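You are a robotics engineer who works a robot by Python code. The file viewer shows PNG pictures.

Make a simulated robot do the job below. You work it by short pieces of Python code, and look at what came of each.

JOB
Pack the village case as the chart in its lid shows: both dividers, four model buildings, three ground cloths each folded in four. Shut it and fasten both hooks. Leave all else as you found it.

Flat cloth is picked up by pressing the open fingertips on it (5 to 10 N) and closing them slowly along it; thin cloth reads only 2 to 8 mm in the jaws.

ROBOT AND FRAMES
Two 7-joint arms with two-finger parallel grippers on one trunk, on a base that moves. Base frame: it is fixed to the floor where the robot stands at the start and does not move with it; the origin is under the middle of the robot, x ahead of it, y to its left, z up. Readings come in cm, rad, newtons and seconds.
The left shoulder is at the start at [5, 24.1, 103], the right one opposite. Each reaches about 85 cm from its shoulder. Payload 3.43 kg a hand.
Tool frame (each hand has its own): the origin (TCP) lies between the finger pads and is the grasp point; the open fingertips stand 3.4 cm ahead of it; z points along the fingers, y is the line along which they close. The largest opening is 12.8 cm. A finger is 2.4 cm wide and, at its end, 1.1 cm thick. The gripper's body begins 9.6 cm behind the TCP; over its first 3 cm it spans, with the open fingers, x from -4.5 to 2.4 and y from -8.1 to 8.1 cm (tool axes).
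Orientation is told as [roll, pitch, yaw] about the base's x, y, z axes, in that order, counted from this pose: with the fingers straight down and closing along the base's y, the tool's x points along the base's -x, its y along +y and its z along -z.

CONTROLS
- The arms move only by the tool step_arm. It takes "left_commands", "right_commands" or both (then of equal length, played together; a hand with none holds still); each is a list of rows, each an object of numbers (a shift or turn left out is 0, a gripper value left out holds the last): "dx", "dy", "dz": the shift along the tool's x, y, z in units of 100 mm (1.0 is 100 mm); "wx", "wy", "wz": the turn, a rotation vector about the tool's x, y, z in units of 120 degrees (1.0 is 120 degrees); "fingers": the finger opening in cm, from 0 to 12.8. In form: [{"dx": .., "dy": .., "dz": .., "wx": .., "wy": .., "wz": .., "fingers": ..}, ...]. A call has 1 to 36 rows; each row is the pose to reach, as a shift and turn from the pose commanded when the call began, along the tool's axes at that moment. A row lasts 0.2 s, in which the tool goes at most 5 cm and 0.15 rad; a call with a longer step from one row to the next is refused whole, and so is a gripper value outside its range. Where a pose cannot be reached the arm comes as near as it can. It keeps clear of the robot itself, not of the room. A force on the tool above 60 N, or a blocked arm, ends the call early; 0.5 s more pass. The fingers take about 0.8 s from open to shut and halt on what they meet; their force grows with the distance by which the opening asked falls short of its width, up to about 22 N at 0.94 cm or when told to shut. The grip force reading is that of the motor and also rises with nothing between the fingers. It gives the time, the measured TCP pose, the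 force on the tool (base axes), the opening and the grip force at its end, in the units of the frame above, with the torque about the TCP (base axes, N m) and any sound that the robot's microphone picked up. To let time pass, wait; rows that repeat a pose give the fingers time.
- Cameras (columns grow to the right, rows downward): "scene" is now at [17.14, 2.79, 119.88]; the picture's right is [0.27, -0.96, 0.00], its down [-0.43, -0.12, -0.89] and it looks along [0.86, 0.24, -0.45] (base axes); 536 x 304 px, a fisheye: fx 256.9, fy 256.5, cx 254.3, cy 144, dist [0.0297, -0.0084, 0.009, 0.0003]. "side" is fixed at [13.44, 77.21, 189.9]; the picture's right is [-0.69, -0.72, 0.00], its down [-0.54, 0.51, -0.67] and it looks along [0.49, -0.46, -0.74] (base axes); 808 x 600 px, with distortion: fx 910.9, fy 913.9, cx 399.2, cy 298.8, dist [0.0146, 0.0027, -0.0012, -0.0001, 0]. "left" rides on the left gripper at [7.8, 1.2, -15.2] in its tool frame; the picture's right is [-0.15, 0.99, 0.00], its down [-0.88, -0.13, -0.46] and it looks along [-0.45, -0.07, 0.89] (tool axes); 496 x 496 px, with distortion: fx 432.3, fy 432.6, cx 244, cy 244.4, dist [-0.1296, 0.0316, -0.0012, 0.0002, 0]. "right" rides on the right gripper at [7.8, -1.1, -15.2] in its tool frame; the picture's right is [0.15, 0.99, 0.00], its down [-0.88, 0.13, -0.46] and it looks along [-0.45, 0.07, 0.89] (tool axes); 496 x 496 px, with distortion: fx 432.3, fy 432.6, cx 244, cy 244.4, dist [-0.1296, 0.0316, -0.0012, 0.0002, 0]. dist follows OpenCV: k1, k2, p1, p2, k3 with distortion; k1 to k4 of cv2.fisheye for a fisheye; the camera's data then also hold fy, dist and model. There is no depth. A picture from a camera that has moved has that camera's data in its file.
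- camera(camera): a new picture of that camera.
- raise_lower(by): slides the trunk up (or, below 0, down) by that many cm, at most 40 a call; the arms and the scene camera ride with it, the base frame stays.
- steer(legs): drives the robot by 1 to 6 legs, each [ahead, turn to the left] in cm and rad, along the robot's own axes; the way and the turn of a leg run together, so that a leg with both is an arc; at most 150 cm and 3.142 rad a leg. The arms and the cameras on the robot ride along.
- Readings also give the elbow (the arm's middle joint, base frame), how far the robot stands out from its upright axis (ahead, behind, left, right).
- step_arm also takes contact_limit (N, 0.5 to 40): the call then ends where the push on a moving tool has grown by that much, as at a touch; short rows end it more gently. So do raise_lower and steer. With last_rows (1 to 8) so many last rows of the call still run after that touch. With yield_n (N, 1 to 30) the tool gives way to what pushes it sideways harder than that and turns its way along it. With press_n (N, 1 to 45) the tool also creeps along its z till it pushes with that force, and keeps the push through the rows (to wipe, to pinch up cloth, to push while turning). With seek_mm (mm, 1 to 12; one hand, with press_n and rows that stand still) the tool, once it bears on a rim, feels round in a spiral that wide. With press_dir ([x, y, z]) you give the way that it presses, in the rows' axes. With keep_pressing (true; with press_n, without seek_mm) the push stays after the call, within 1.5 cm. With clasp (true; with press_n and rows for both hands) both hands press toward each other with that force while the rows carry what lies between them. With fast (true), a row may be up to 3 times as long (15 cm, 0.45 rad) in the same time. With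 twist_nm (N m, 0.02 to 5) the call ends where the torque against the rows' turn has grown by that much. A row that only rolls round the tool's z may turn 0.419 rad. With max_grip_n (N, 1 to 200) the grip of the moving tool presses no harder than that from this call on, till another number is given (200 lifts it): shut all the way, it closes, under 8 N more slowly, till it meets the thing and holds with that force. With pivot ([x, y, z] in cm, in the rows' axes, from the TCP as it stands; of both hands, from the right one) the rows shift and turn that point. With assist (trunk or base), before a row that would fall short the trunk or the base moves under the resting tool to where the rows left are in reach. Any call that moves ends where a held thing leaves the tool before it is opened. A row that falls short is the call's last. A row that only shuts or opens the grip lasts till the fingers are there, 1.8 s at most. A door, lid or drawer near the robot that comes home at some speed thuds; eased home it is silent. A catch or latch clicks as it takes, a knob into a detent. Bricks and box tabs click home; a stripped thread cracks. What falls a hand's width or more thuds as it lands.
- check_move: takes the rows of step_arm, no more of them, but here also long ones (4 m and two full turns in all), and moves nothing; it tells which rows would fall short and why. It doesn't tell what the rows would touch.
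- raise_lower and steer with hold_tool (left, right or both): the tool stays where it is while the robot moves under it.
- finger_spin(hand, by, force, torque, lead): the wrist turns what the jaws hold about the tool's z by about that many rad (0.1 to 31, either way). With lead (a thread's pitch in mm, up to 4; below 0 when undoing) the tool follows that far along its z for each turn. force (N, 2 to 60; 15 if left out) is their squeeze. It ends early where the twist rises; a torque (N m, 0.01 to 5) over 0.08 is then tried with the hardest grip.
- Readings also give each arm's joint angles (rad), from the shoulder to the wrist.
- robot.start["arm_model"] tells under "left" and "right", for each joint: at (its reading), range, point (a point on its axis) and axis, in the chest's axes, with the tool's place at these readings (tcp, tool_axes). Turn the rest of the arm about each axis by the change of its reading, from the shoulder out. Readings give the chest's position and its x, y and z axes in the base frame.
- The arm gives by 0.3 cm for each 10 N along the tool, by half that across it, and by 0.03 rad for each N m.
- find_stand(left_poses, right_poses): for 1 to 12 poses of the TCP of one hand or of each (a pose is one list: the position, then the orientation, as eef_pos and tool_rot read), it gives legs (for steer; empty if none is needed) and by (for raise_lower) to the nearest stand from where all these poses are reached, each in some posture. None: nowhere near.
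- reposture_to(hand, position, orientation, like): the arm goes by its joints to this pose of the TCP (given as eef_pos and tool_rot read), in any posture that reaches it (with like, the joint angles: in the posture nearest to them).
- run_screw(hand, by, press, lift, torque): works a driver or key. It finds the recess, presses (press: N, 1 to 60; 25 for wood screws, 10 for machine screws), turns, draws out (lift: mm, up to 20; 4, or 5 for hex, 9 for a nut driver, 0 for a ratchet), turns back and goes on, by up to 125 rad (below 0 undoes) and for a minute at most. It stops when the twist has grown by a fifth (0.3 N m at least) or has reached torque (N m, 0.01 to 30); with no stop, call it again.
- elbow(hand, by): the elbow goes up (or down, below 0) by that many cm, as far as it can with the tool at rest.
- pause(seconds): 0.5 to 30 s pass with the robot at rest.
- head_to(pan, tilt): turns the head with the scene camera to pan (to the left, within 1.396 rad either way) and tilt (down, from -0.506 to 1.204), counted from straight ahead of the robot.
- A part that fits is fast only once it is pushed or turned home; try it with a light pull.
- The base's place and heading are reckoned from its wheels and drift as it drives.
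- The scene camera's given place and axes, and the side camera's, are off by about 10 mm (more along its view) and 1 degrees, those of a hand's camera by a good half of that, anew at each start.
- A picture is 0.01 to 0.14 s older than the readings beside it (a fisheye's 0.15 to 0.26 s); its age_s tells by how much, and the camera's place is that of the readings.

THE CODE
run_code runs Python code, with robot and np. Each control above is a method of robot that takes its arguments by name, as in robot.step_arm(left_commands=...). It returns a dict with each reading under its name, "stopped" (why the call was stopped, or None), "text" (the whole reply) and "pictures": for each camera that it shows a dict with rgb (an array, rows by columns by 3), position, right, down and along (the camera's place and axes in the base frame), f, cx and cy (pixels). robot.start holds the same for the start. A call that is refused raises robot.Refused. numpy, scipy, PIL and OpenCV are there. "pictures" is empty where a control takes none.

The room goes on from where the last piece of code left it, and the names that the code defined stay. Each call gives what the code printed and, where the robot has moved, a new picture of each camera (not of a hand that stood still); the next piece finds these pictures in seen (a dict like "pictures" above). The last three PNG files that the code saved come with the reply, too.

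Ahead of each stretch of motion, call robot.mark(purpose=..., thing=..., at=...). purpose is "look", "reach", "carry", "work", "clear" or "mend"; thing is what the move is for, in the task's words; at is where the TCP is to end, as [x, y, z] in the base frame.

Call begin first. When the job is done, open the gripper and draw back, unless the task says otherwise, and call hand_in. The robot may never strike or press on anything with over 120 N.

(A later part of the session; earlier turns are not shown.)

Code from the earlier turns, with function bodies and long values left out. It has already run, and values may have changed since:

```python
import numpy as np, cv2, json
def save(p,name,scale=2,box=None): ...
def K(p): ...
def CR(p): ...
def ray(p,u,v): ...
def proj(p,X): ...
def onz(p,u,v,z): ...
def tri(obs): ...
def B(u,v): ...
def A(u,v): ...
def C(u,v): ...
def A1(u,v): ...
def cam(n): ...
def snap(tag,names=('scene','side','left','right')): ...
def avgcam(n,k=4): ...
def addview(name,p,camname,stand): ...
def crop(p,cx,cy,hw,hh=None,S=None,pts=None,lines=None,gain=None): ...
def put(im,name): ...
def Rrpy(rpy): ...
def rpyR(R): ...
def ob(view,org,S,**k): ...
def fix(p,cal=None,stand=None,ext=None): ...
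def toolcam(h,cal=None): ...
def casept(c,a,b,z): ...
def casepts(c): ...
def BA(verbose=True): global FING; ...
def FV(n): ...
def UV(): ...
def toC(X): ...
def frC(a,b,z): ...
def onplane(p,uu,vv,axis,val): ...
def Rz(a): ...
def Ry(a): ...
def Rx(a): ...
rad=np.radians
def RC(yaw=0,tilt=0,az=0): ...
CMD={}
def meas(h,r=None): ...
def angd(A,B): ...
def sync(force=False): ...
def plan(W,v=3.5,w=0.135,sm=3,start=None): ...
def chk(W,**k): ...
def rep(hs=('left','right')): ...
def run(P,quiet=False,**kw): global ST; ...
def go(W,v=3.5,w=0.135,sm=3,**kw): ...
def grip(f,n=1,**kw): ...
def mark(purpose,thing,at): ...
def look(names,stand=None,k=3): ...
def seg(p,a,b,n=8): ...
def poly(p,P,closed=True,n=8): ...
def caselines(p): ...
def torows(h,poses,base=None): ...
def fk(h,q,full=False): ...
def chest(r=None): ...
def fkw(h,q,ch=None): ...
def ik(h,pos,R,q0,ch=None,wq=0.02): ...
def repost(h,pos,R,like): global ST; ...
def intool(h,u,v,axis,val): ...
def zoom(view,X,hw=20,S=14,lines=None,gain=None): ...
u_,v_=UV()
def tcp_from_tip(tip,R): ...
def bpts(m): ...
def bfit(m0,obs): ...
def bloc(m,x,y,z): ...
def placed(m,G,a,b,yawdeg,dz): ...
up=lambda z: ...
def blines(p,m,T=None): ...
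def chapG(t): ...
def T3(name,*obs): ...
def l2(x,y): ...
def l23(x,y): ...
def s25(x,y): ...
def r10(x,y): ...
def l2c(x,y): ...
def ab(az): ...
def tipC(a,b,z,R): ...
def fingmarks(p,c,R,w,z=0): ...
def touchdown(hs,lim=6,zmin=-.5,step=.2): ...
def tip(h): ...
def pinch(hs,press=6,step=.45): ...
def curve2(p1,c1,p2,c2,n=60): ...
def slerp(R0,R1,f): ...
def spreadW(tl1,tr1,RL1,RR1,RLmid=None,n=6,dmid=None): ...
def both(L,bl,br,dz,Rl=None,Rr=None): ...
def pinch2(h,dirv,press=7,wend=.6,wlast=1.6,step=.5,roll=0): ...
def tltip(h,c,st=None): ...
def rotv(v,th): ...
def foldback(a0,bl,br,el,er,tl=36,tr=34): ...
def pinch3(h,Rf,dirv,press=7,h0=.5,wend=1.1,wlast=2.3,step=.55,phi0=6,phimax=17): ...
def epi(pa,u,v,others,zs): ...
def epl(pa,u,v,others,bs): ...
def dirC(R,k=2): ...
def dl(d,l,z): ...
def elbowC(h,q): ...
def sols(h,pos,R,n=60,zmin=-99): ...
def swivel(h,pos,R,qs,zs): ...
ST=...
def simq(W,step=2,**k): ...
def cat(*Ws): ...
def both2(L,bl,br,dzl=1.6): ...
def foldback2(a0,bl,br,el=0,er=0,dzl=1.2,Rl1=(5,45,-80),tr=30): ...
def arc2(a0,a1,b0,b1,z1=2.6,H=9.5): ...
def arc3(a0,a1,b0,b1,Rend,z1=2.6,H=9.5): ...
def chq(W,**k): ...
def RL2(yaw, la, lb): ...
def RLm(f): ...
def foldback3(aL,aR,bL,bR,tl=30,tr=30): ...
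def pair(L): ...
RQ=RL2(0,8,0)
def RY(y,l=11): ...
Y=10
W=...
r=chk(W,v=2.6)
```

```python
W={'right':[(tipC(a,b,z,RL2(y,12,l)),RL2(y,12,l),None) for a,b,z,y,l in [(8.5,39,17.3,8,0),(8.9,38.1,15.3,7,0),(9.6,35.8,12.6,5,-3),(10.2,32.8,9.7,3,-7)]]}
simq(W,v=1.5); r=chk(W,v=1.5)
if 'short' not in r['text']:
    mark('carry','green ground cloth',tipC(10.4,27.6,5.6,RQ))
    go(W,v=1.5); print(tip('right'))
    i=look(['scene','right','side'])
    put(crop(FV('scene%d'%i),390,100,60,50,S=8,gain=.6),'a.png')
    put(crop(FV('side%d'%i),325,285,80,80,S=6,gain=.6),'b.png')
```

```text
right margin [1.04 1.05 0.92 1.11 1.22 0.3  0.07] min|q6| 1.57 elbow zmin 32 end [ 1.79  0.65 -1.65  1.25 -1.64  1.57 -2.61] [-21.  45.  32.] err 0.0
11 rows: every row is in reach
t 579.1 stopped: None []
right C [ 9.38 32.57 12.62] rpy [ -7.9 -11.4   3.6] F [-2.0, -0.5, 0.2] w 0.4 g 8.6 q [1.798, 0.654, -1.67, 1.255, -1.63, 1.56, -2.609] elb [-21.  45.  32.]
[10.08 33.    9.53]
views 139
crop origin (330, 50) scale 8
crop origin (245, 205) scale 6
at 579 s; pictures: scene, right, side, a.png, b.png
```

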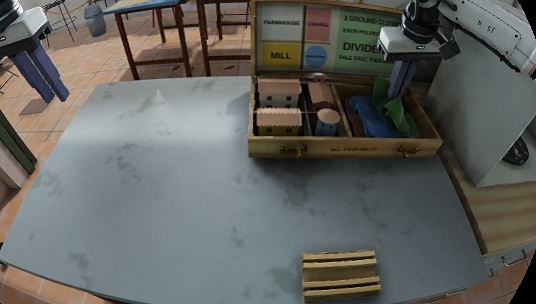

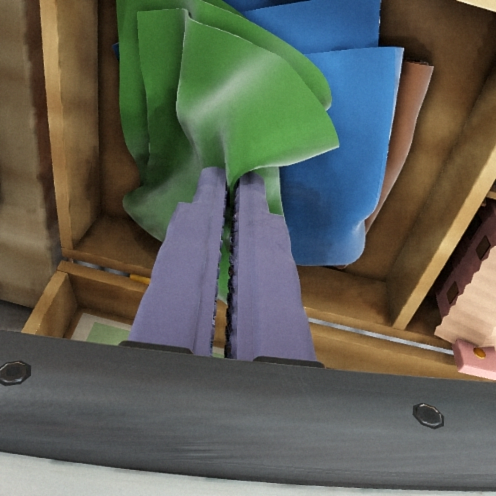

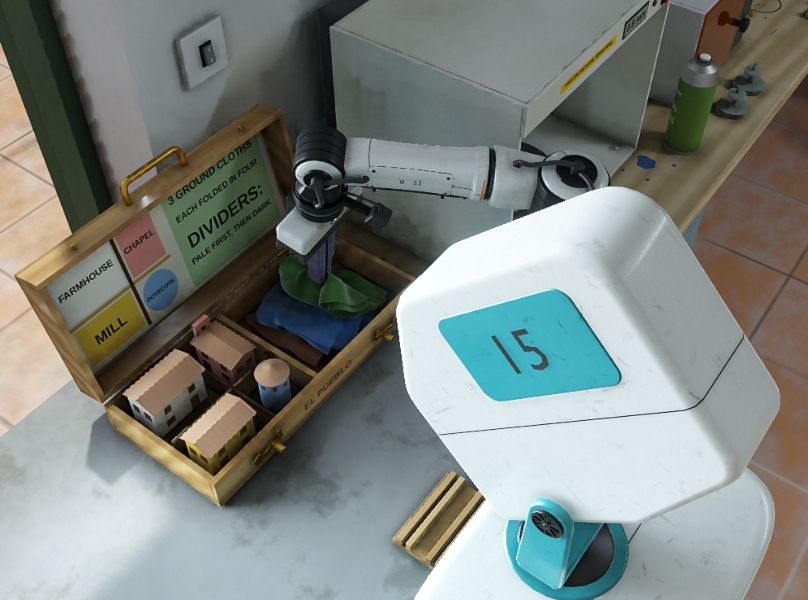

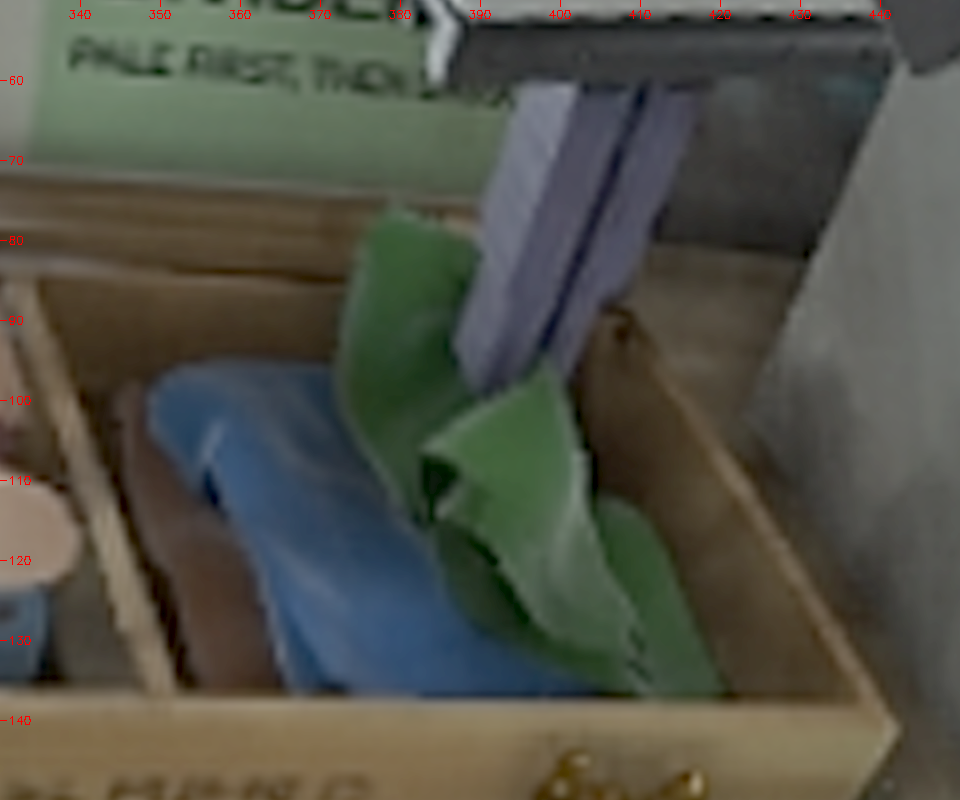

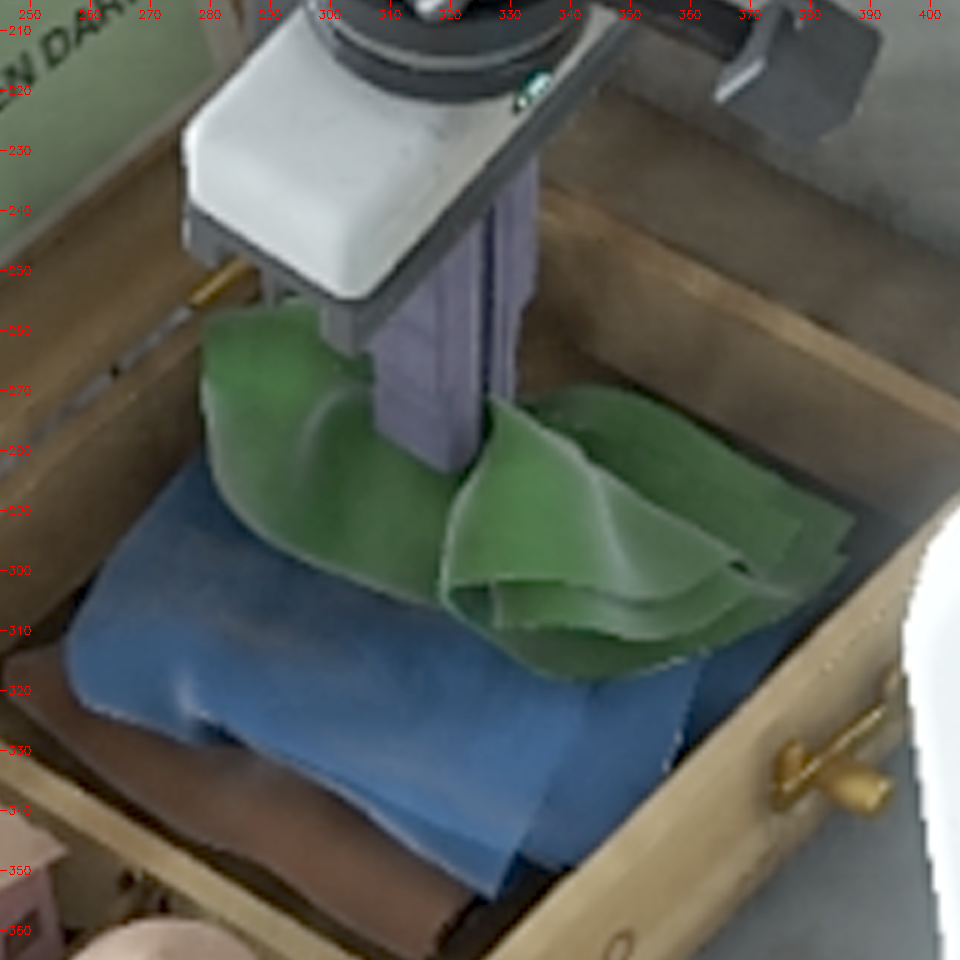

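```python
W={'right':[(tipC(a,b,z,RL2(y,12,l)),RL2(y,12,l),None) for a,b,z,y,l in [(10.5,29.9,7.1,1,-10),(10.5,27.5,5.6,0,-12)]]}
simq(W,v=1.5); r=chk(W,v=1.5)
if 'short' not in r['text']:
    mark('carry','green ground cloth',W['right'][-1][0])
    go(W,v=1.5); print(tip('right'))
    i=look(['scene','right','side'])
    put(crop(FV('scene%d'%i),385,105,60,45,S=8,gain=.6),'a.png')
    put(crop(FV('side%d'%i),315,300,80,70,S=6,gain=.6),'b.png')
```

```text
right margin [1.17 0.9  0.85 1.22 1.16 0.45 0.4 ] min|q6| 1.54 elbow zmin 31 end [ 1.74  0.5  -1.72  1.25 -1.7   1.54 -2.4 ] [-19.  40.  31.] err 0.0
7 rows: every row is in reach
t 580.9 stopped: None []
right C [ 9.72 26.96  8.42] rpy [-12.3 -11.9   1.1] F [2.0, -0.2, 0.0] w 0.4 g 7.4 q [1.738, 0.506, -1.719, 1.26, -1.709, 1.541, -2.398] elb [-19.  41.  31.]
[10.42 27.67  5.38]
views 140
crop origin (325, 60) scale 8
crop origin (235, 230) scale 6
at 581 s; pictures: scene, right, side, a.png, b.png
```

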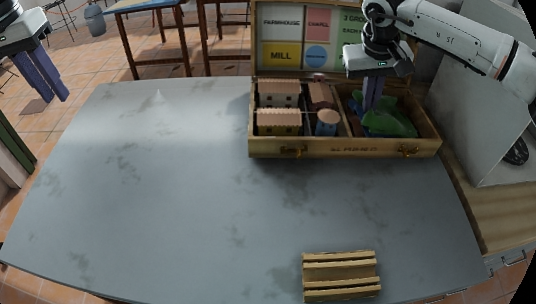

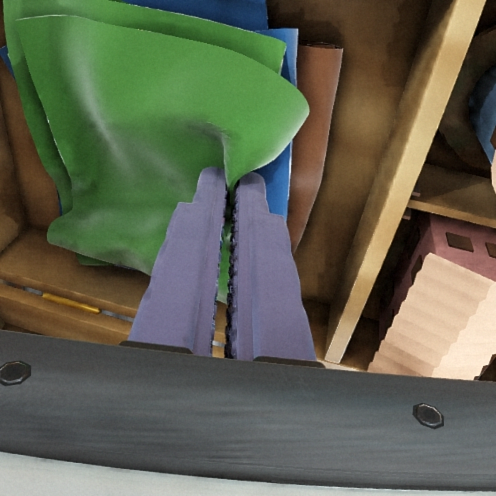

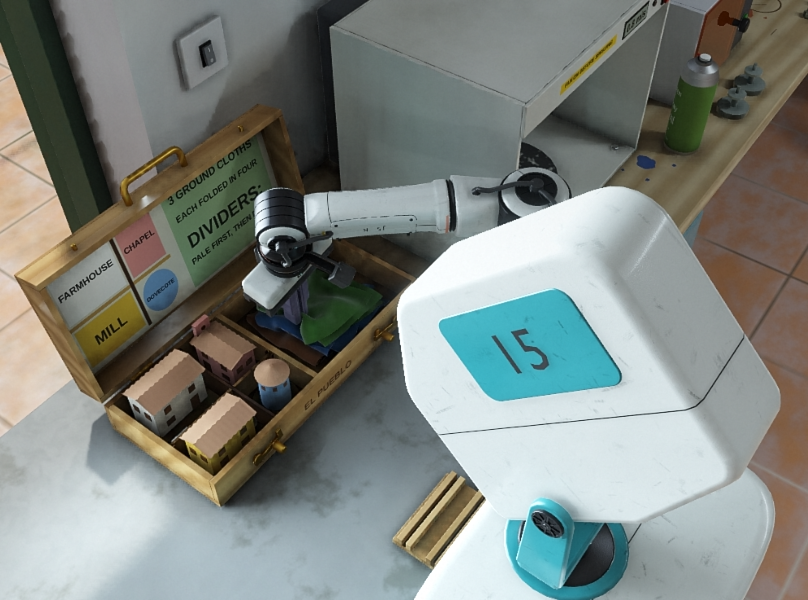

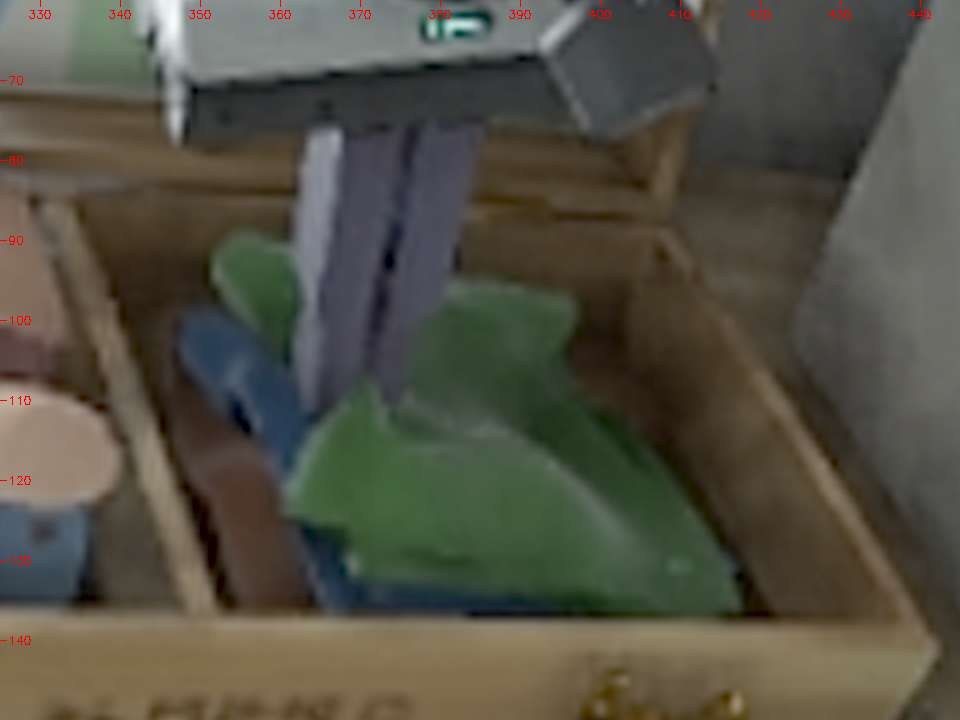

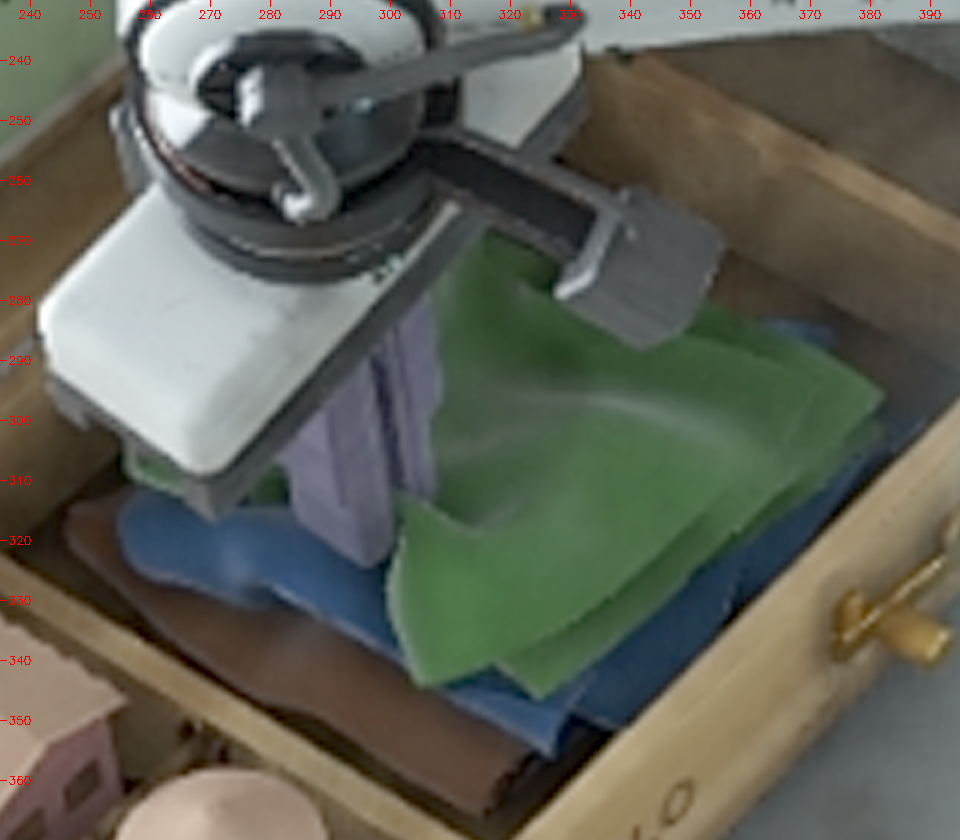

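```python
R=CMD['right'][1]
mark('clear','green ground cloth',tipC(9,25.5,13,R))
grip({'right':1.8})
W={'right':[(tipC(10.5,26.4,5.7,R),R,2.8,.8),(tipC(10.5,25.0,5.8,R),R,2.8,.9),(tipC(10.2,24.8,8,R),R,2.8,1.5),(tipC(9.5,25.5,13,R),R,2.8,2.2)]}
r=chk(W)
go(W); print(tip('right'))
i=look(['scene','right','side'])
put(crop(FV('scene%d'%i),385,105,60,45,S=8,gain=.6),'a.png')
put(crop(FV('side%d'%i),315,300,80,70,S=6,gain=.6),'b.png')
```

```text
t 581.4 stopped: None []
right C [ 9.72 26.95  8.43] rpy [-12.3 -11.9   1.1] F [2.0, 0.0, -0.1] w 1.76 g 0.0 q [1.738, 0.506, -1.719, 1.26, -1.709, 1.541, -2.398] elb [-19.  41.  31.]
9 rows: every row is in reach
t 583.8 stopped: None []
right C [ 8.74 24.95 15.86] rpy [-12.3 -11.9   1.1] F [-0.1, 0.3, -0.1] w 2.77 g 0.1 q [1.852, 0.461, -1.663, 1.236, -1.644, 1.676, -2.403] elb [-19.  39.  35.]
[ 9.44 25.66 12.82]
views 141
crop origin (325, 60) scale 8
crop origin (235, 230) scale 6
at 584 s; pictures: scene, right, side, a.png, b.png
```

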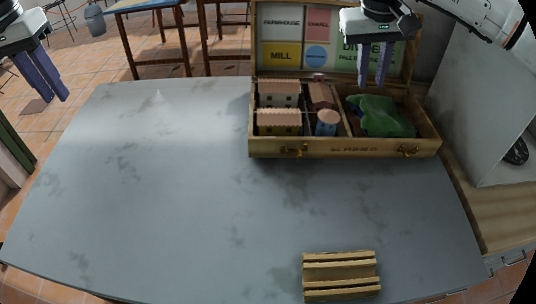

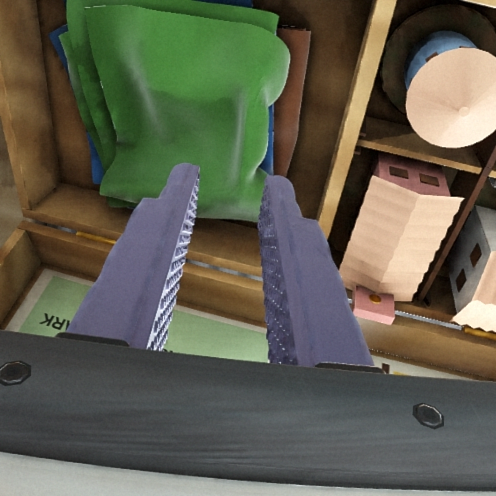

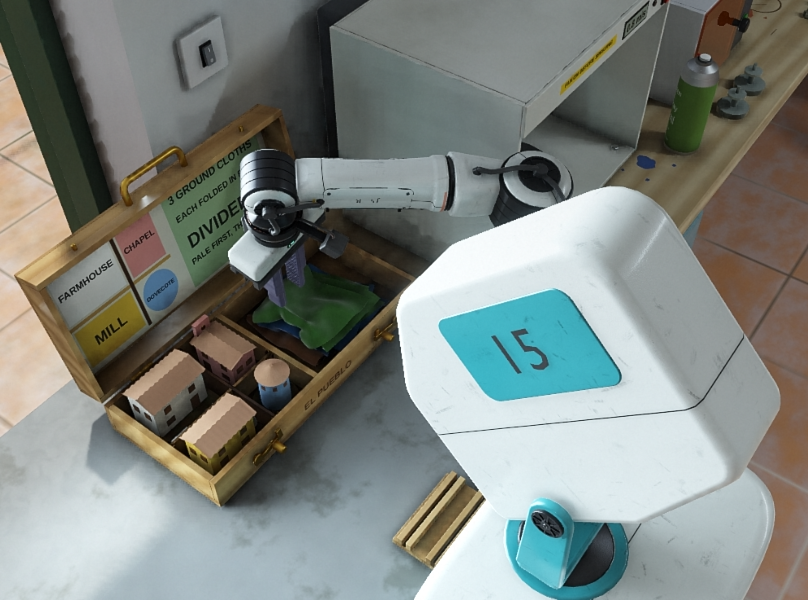

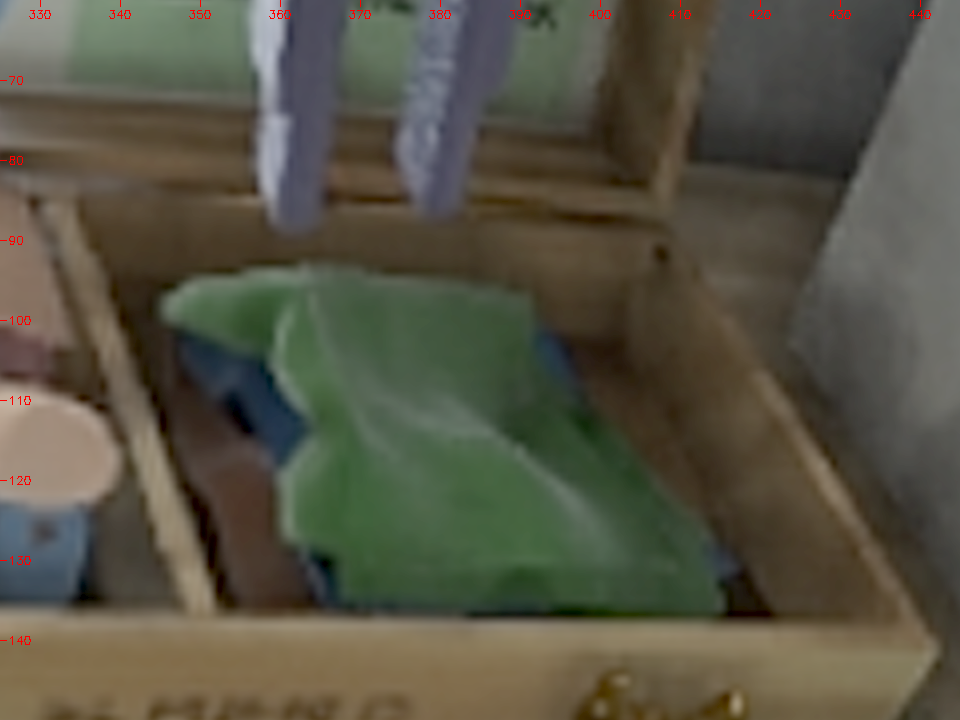

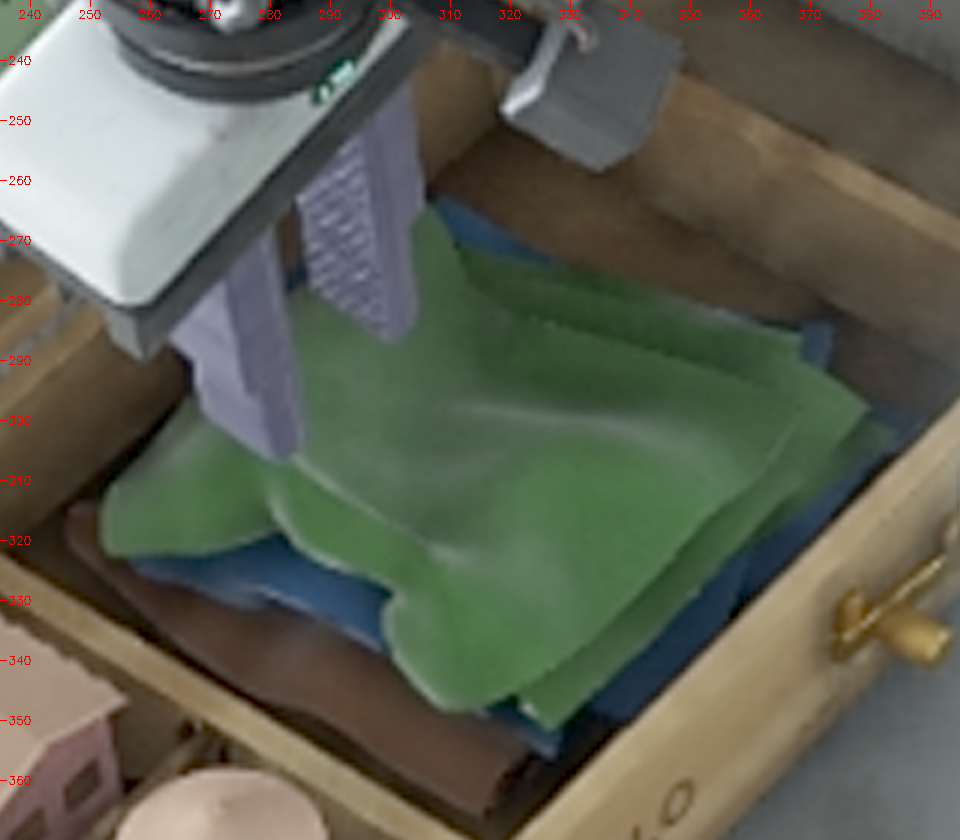

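```python
put(crop(FV('right141'),175,140,175,140,S=3,gain=.6),'a.png')
T3('farR',('scene141',391,97),('side141',307,264),('right141',100,193))
T3('nearFoldLow',('side141',327,351),('right141',279,15))
T3('nearRtop',('side141',369,297),('right141',83,6))
T3('farFold',('scene141',345,98),('side141',252,316))
T3('ridge',('scene141',360,101),('side141',280,312))
p=FV('right141')
for (u,v) in [(100,193),(135,207),(200,216),(257,222),(290,55)]: print((u,v),[np.round(onplane(p,u,v,2,z),1) for z in (3,4.5,6)])
```

```text
crop origin (0, 0) scale 3
farR [16.6 36.8  4.9] [0.14 0.27 0.25]
nearFoldLow [ 3.4 26.   3.7] [0.03 0.03]
nearRtop [ 4.2 37.   4.9] [0.04 0.04]
farFold [16.2 23.9  4.1] [0.34 0.34]
ridge [12.  25.9  6.4] [0.09 0.09]
(100, 193) [array([18.3, 38. ,  3. ]), array([17.2, 37.1,  4.5]), array([16.1, 36.2,  6. ])]
(135, 207) [array([18.9, 35.1,  3. ]), array([17.7, 34.3,  4.5]), array([16.6, 33.6,  6. ])]
(200, 216) [array([18.3, 29.7,  3. ]), array([17.2, 29.3,  4.5]), array([16. , 28.9,  6. ])]
(257, 222) [array([17.6, 25.3,  3. ]), array([16.5, 25.2,  4.5]), array([15.4, 25. ,  6. ])]
(290, 55) [array([ 5.5, 25.1,  3. ]), array([ 5.2, 24.9,  4.5]), array([ 4.8, 24.7,  6. ])]
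at 584 s; pictures: a.png
```

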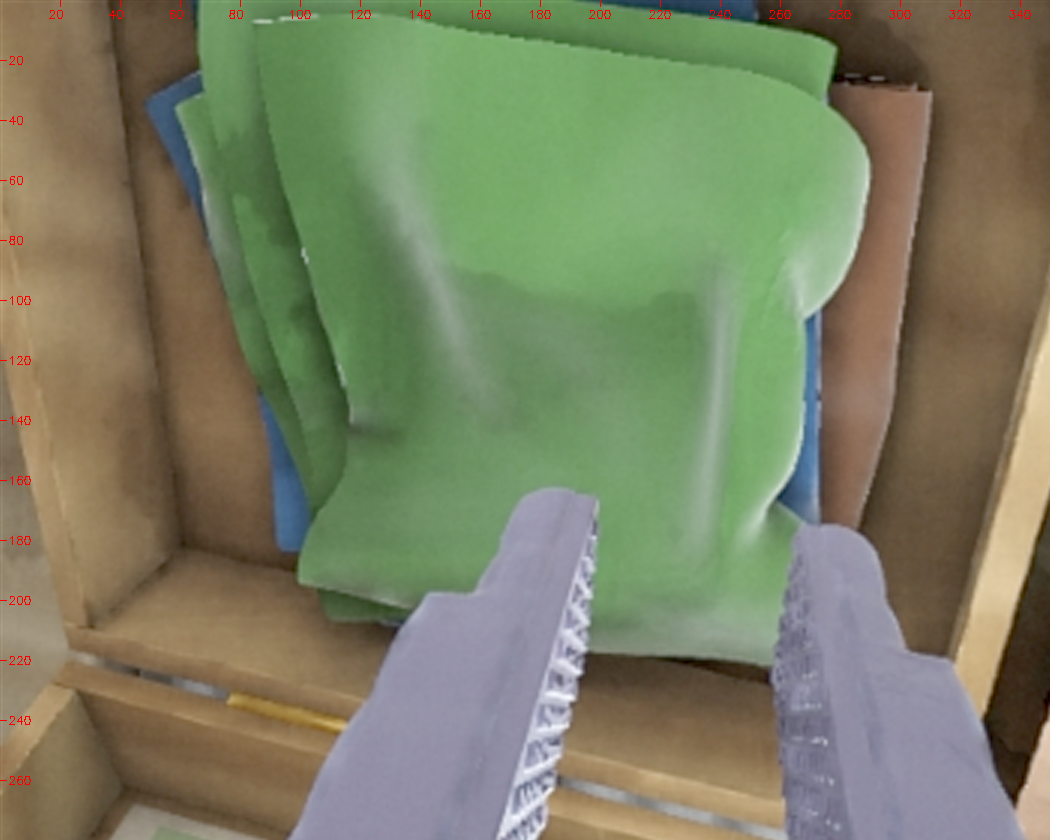

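```python
put(crop(FV('right141'),240,275,240,90,S=2,gain=.6),'a.png')
put(crop(FV('side132'),200,300,130,130,S=4,gain=.6),'b.png')
put(crop(FV('side141'),155,175,60,50,S=8,gain=.7),'c.png')
for n in ('right141','side132','scene141','right140','right139'):
    print(n,[np.round(proj(FV(n),frC(21,b,5.4))[0]).tolist() for b in (0,5,9,35,39,44)])
print(np.round(proj(FV('side141'),[frC(28.6,b,28.4) for b in (17,22.1,27)])))
```

```text
crop origin (0, 185) scale 2
crop origin (70, 170) scale 4
crop origin (95, 125) scale 8
right141 [[575.0, 357.0], [512.0, 342.0], [461.0, 330.0], [124.0, 246.0], [78.0, 234.0], [24.0, 220.0]]
side132 [[102.0, 404.0], [130.0, 380.0], [152.0, 362.0], [276.0, 256.0], [293.0, 242.0], [313.0, 224.0]]
scene141 [[251.0, 80.0], [271.0, 81.0], [287.0, 81.0], [380.0, 85.0], [393.0, 87.0], [408.0, 88.0]]
right140 [[657.0, 452.0], [579.0, 434.0], [517.0, 420.0], [101.0, 313.0], [45.0, 296.0], [-19.0, 277.0]]
right139 [[646.0, 396.0], [589.0, 384.0], [542.0, 374.0], [187.0, 292.0], [130.0, 277.0], [62.0, 260.0]]
[[120. 184.]
 [149. 163.]
 [176. 145.]]
at 584 s; pictures: a.png, b.png, c.png
```

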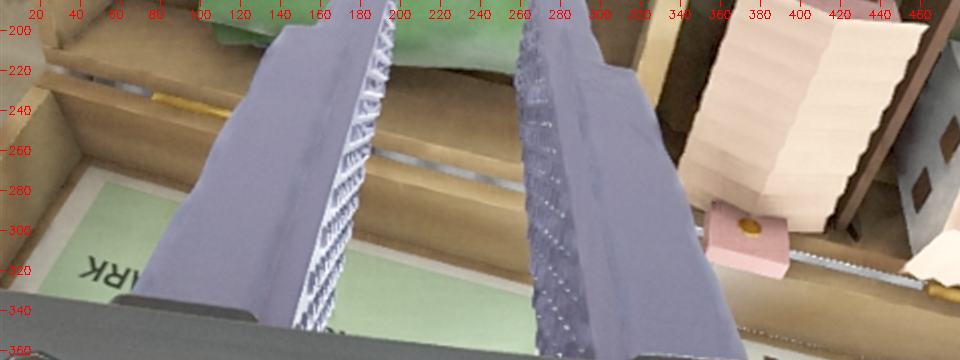

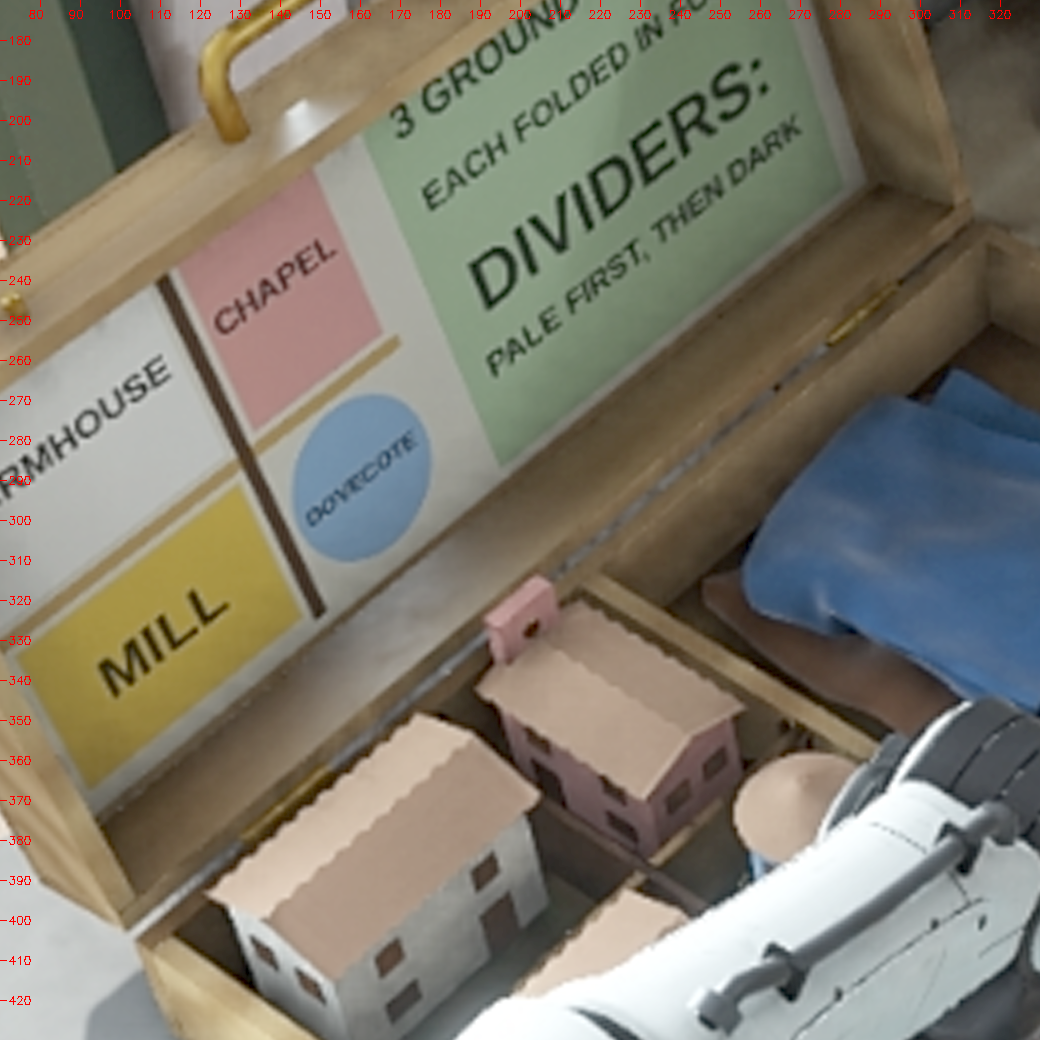

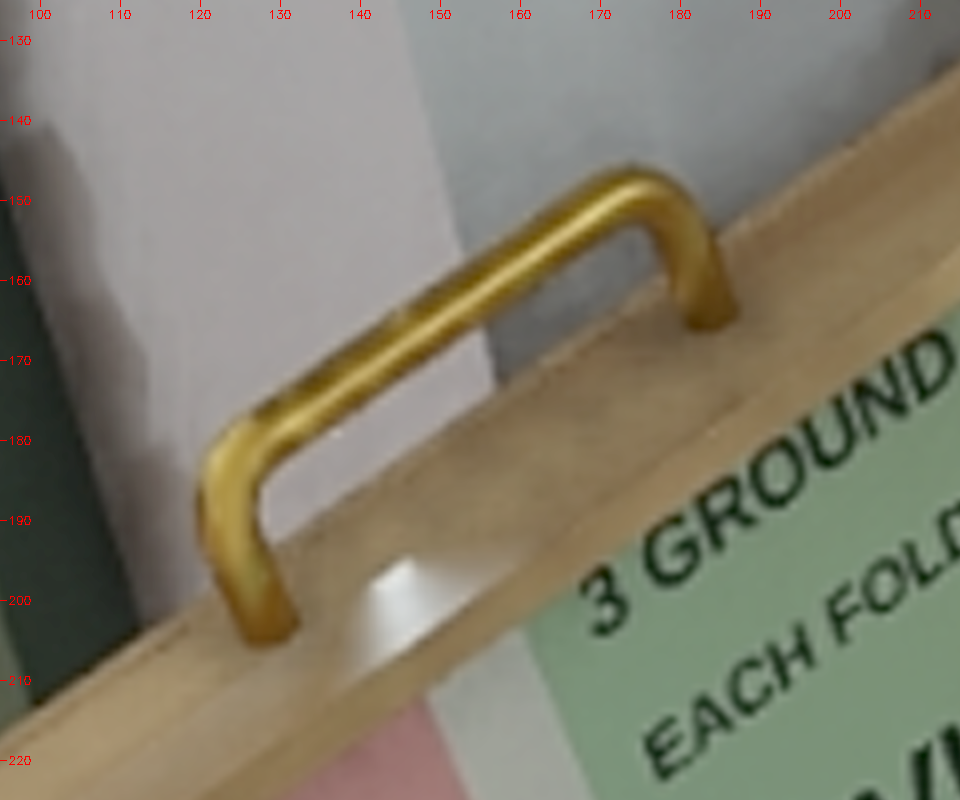

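```python
HG=np.array([21.0,5.4])
def RH(th,y=-90): return RC(y,th,0)
def barpose(bar,th,dep=1.8,b=22.1,off=0):
    R=RH(th); n=np.cos(rad(th))*u_+np.sin(rad(th))*up(1)
    return frC(bar[0],b,bar[1])+off*n+(dep-3.4)*R[:,2],R
def barat(ang,r=24.2): return HG+r*np.array([-np.cos(rad(ang)),np.sin(rad(ang))])
BAR=np.array([28.6,28.4])
R1=RC(-30,28,0); R2=RC(-70,55,0)
Wa={'right':[(tipC(11,25,21,R1),R1,2.4),(tipC(16,23,29,R2),R2,None),barpose(BAR,68,-5.5)+(None,)]}
simq(Wa); r=chk(Wa)
Wb={'right':[barpose(BAR,68)+(None,)]+[barpose(barat(an),th)+(None,) for an,th in [(100,64),(90,60),(80,55),(70,50),(60,46),(50,42),(40,38),(30,35),(20,32),(12,30),(6.3,30)]]}
simq(cat(Wa,Wb)); r=chk(cat(Wa,Wb))
P=plan(cat(Wa,Wb)); q=np.array(ST['right_joint angles'])
for x in P['right'][::2]:
    q,e=ik('right',x[0],x[1],q,wq=.3); print(np.round(toC(x[0]+3.4*x[1][:,2]),1),np.round(q,2),np.round(elbowC('right',q)),round(e,2))
```

```text
right margin [1.05 0.87 0.91 0.87 0.48 0.34 0.62] min|q6| 1.11 elbow zmin 32 end [ 1.77  0.62 -1.42  1.51 -2.38  1.11 -0.55] [-21.  44.  32.] err 0.0
17 rows: every row is in reach
right margin [1.05 0.87 0.91 0.31 0.47 0.34 0.62] min|q6| 0.99 elbow zmin 28 end [ 1.61  0.9  -1.51  2.2  -2.    1.49 -0.27] [-26.  50.  28.] err 0.0
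31 rows: every row is in reach
[ 9.6 25.5 13.2] [ 1.86  0.47 -1.65  1.24 -1.64  1.67 -2.38] [-19.  40.  35.] 0.0
[10.1 25.2 15.9] [ 1.88  0.54 -1.6   1.32 -1.64  1.62 -2.19] [-20.  42.  35.] 0.0
[10.7 25.1 19.1] [ 1.91  0.63 -1.55  1.41 -1.65  1.55 -1.96] [-22.  44.  36.] 0.0
[11.8 24.6 21.9] [ 1.92  0.68 -1.51  1.49 -1.71  1.47 -1.71] [-23.  45.  36.] 0.0
[13.4 23.9 24.4] [ 1.92  0.72 -1.48  1.57 -1.81  1.38 -1.44] [-23.  46.  35.] 0.0
[15.  23.3 27. ] [ 1.9   0.72 -1.46  1.63 -1.96  1.33 -1.15] [-23.  46.  35.] 0.0
[17.6 22.8 29.1] [ 1.87  0.7  -1.45  1.64 -2.13  1.27 -0.87] [-23.  46.  34.] 0.0
[22.3 22.3 30. ] [ 1.79  0.64 -1.43  1.54 -2.32  1.14 -0.63] [-21.  44.  33.] 0.0
[27.9 22.1 28.7] [ 1.73  0.53 -1.43  1.3  -2.39  0.99 -0.61] [-19.  41.  31.] 0.0
[25.7 22.1 28.4] [ 1.76  0.55 -1.42  1.35 -2.29  1.09 -0.66] [-20.  42.  32.] 0.0
[18.7 22.1 28.1] [ 1.82  0.64 -1.4   1.56 -2.14  1.3  -0.63] [-21.  44.  34.] 0.0
[11.9 22.1 25.8] [ 1.85  0.72 -1.38  1.75 -2.01  1.46 -0.57] [-23.  46.  34.] 0.0
[ 6.  22.1 21.8] [ 1.83  0.79 -1.38  1.92 -1.91  1.55 -0.47] [-24.  48.  33.] 0.0
[ 1.4 22.1 16.3] [ 1.77  0.85 -1.4   2.07 -1.88  1.57 -0.38] [-25.  49.  32.] 0.0
[-1.4 22.1  9.9] [ 1.67  0.89 -1.46  2.17 -1.93  1.53 -0.31] [-26.  50.  29.] 0.0
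[-2.2 22.1  6.5] [ 1.61  0.9  -1.51  2.2  -2.    1.49 -0.27] [-26.  50.  28.] 0.0
at 584 s; pictures: scene, side
```

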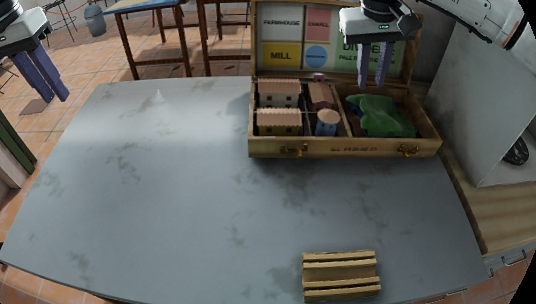

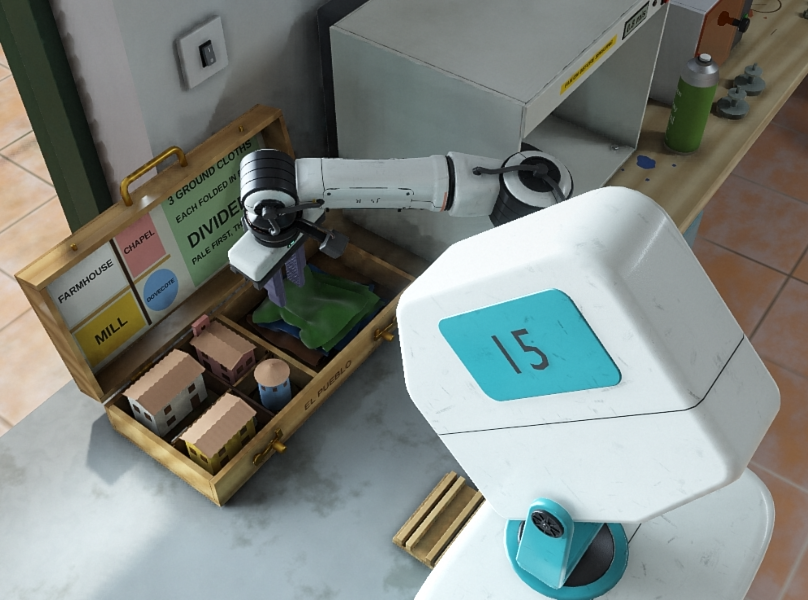

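```python
mark('reach','handle of the lid',barpose(BAR,68)[0])
go(Wa); print(tip('right'))
i=look(['right','side'])
p=FV('right%d'%i)
print(np.round(proj(p,[frC(28.6,b,28.4) for b in (17,22.1,27)])))
put(crop(p,248,220,200,200,S=2,gain=.8),'a.png')
```

```text
t 587.7 stopped: None []
right C [20.31 22.24 31.57] rpy [ 68.   -0.1 -90.1] F [-0.3, 0.5, 0.6] w 2.48 g 0.1 q [1.792, 0.628, -1.464, 1.515, -2.37, 1.093, -0.531] elb [-21.  44.  33.]
[23.46 22.25 30.51]
views 142
[[247.  66.]
 [234. 161.]
 [223. 238.]]
crop origin (48, 20) scale 2
at 588 s; pictures: scene, right, side, a.png
```

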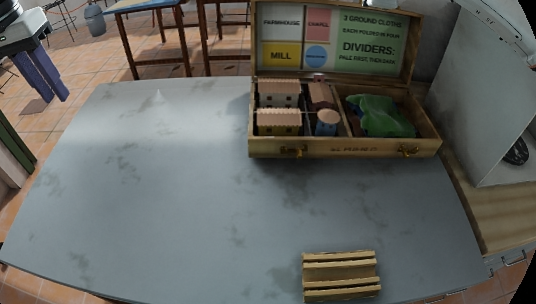

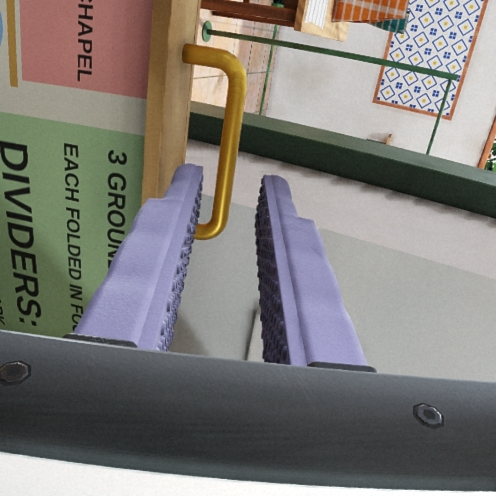

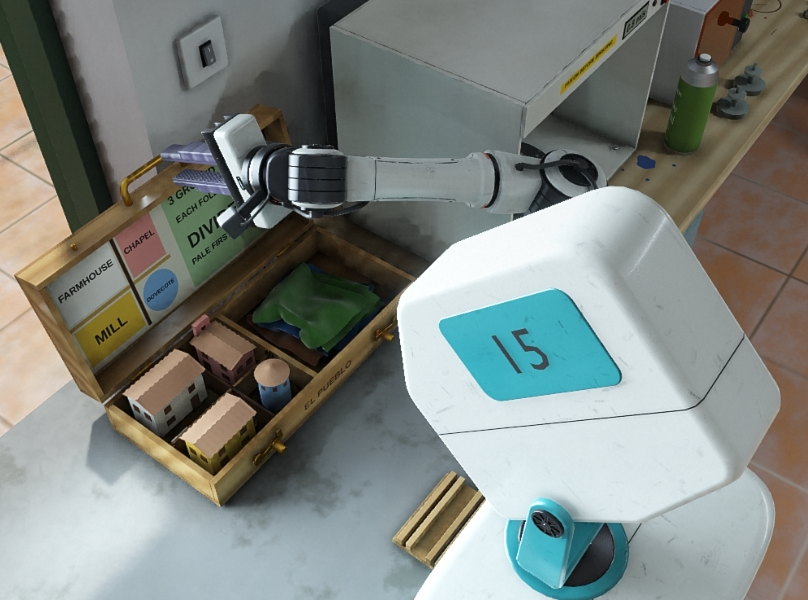

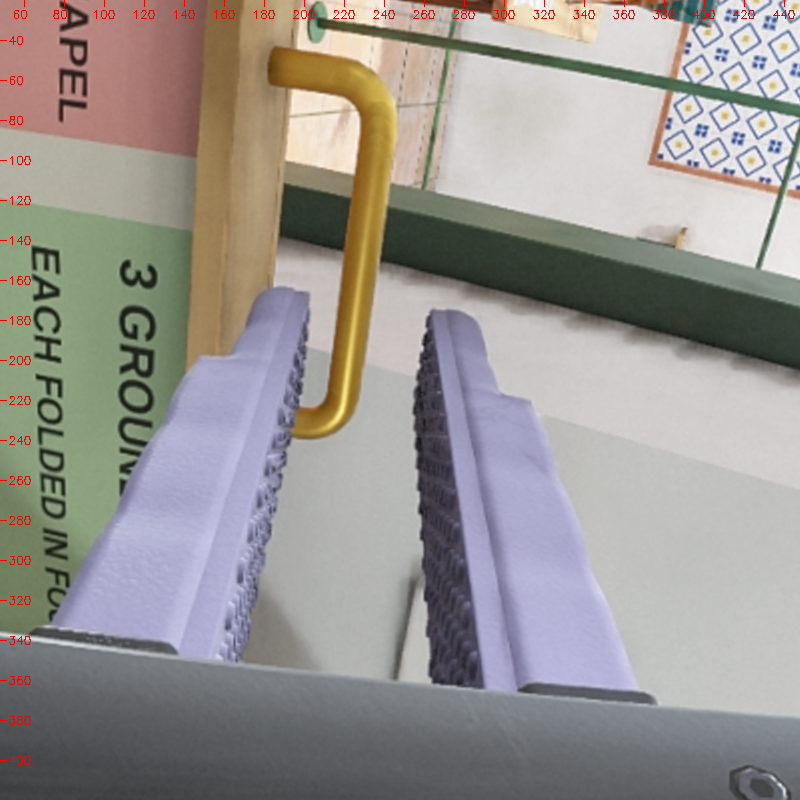

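```python
from scipy.optimize import least_squares
def linefit(obs,x0):
    def res(x):
        r=[]
        for n,u,v in obs:
            P=proj(FV(n),[frC(x[0],b,x[1]) for b in np.linspace(10,34,241)]); d=P-[u,v]; k=np.argmin((d**2).sum(1)); k=min(max(k,1),239)
            t=P[k+1]-P[k-1]; t/=np.linalg.norm(t); r.append(d[k,0]*t[1]-d[k,1]*t[0])
        return r
    s=least_squares(res,x0); print(np.round(s.x,2),np.round(s.fun,1)); return s.x
im=FV('right142')['rgb'].astype(float)
ob=[]
for v in (100,130,160,190,210):
    row=im[v,205:255]; m=(row[:,0]-row[:,2])>45; xs=np.where(m)[0]+205; print(v,xs.min(),xs.max()); ob.append(('right142',(xs.min()+xs.max())/2,v))
im=FV('side141')['rgb'].astype(float)
for u in (135,145,155,165):
    col=im[140:185,u]; m=(col[:,0]-col[:,2])>45; ys=np.where(m)[0]+140; ys=ys[ys<ys.min()+9]; print(u,ys.min(),ys.max()); ob.append(('side141',u,(ys.min()+ys.max())/2))
BAR=linefit(ob,[28.6,28.4])
T3('legL',('side141',128.5,203),('right142',184,53))
d=BAR-HG; print(np.hypot(*d),np.degrees(np.arctan2(d[1],-d[0])))
# fingers in the picture vs. model
h='right'; P,R=meas(h)
for s in (-1,1): print(np.round(proj(FV('right142'),P+3.4*R[:,2]+s*1.24*R[:,1]+1.2*R[:,0]),1))
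```

```text
100 214 247
130 222 240
160 219 235
190 215 231
210 213 228
135 172 179
145 164 171
155 158 165
165 151 158
[28.95 27.8 ] [ 3.5 -1.  -0.9 -0.9 -1.   0.3 -0.6  0.2  0.1]
legL [28.  16.9 25.2] [0.18 0.18]
23.767076848731307 109.5409775381976
[[202.9 168.7]]
[[259.5 176.3]]
at 588 s; pictures: none, as the robot has not moved
```

```python
BAR=linefit(ob[1:],[28.6,28.4]); d=BAR-HG; RB=np.hypot(*d); AN0=np.degrees(np.arctan2(d[1],-d[0])); print(RB,AN0)
W={'right':[barpose(BAR,68,-2,b=22.0,off=.15)+(2.1,),barpose(BAR,68,1.8,b=22.0,off=.15)+(2.1,)]}
r=chk(W,v=1.5)
mark('reach','handle of the lid',W['right'][-1][0])
go(W,v=1.5,contact_limit=7); print(tip('right'))
i=look(['right'])
```

```text
[28.84 27.9 ] [ 0.   0.   0.  -0.1  0.3 -0.6  0.2  0.1]
23.826877284952044 109.19949311499325
8 rows: every row is in reach
t 591.2 stopped: None []
right C [27.41 22.19 28.37] rpy [ 67.8  -0.1 -90.1] F [-1.2, -0.7, 1.8] w 2.2 g 0.0 q [1.721, 0.468, -1.48, 1.162, -2.375, 0.902, -0.635] elb [-18.  40.  31.]
[30.55 22.19 27.3 ]
views 143
at 591 s; pictures: scene, right, side
```

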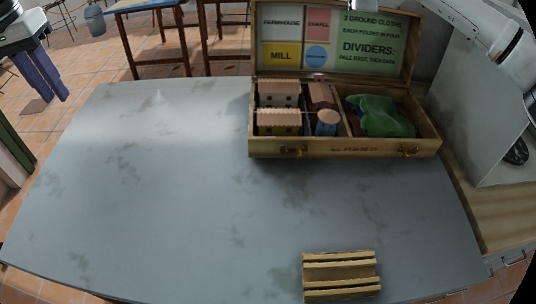

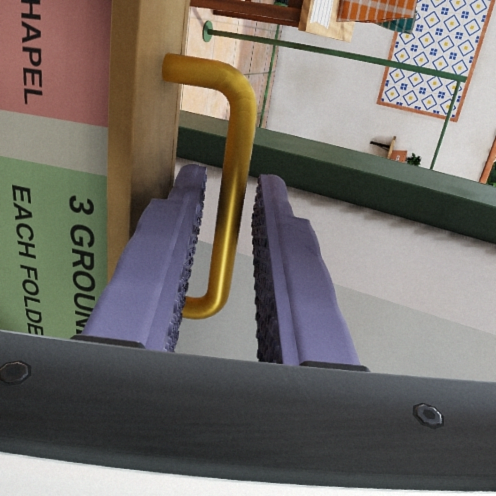

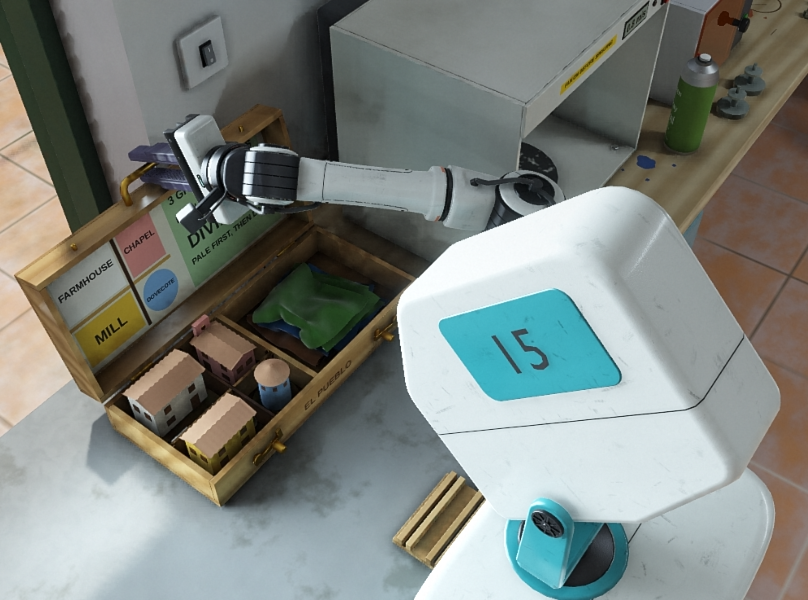

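```python
mark('work','lid, shut it by its handle',barpose(barat(7.4,RB),30)[0])
run({'right':[barpose(BAR,68,1.8,b=22.0,off=.08)+(0,)]},max_grip_n=10)
print(tip('right'),ST['right_force'] if 'right_force' in ST else '')
W={'right':[barpose(barat(an,RB),th,b=22.0,off=.08)+(None,) for an,th in [(103,65.5),(96,62.5),(89,59.5),(82,56),(75,52.5),(68,49)]]}
r=chk(W,v=1.6)
if 'short' not in r['text'] and 0.5<ST['right_gripper_width' if 'right_gripper_width' in ST else [k for k in ST if 'right' in k and ('open' in k or 'width' in k)][0]]<1.3:
    go(W,v=1.6); print(tip('right'))
i=look(['right','scene'])
```

```text
t 592.8 stopped: None []
right C [27.38 22.17 28.31] rpy [ 67.7   0.3 -90.3] F [-1.7, -0.4, 1.9] w 0.97 g 11.9 q [1.719, 0.468, -1.478, 1.162, -2.374, 0.904, -0.63] elb [-18.  40.  31.]
[30.52 22.18 27.24] 
13 rows: every row is in reach
t 595.7 stopped: None []
right C [10.97 22.17 28.58] rpy [ 48.9  -0.3 -90.2] F [1.4, -2.4, -3.3] w 1.01 g 12.2 q [1.88, 0.698, -1.429, 1.691, -2.009, 1.41, -0.579] elb [-23.  46.  35.]
[13.53 22.19 26.56]
views 144
at 596 s; pictures: scene, right, side
```

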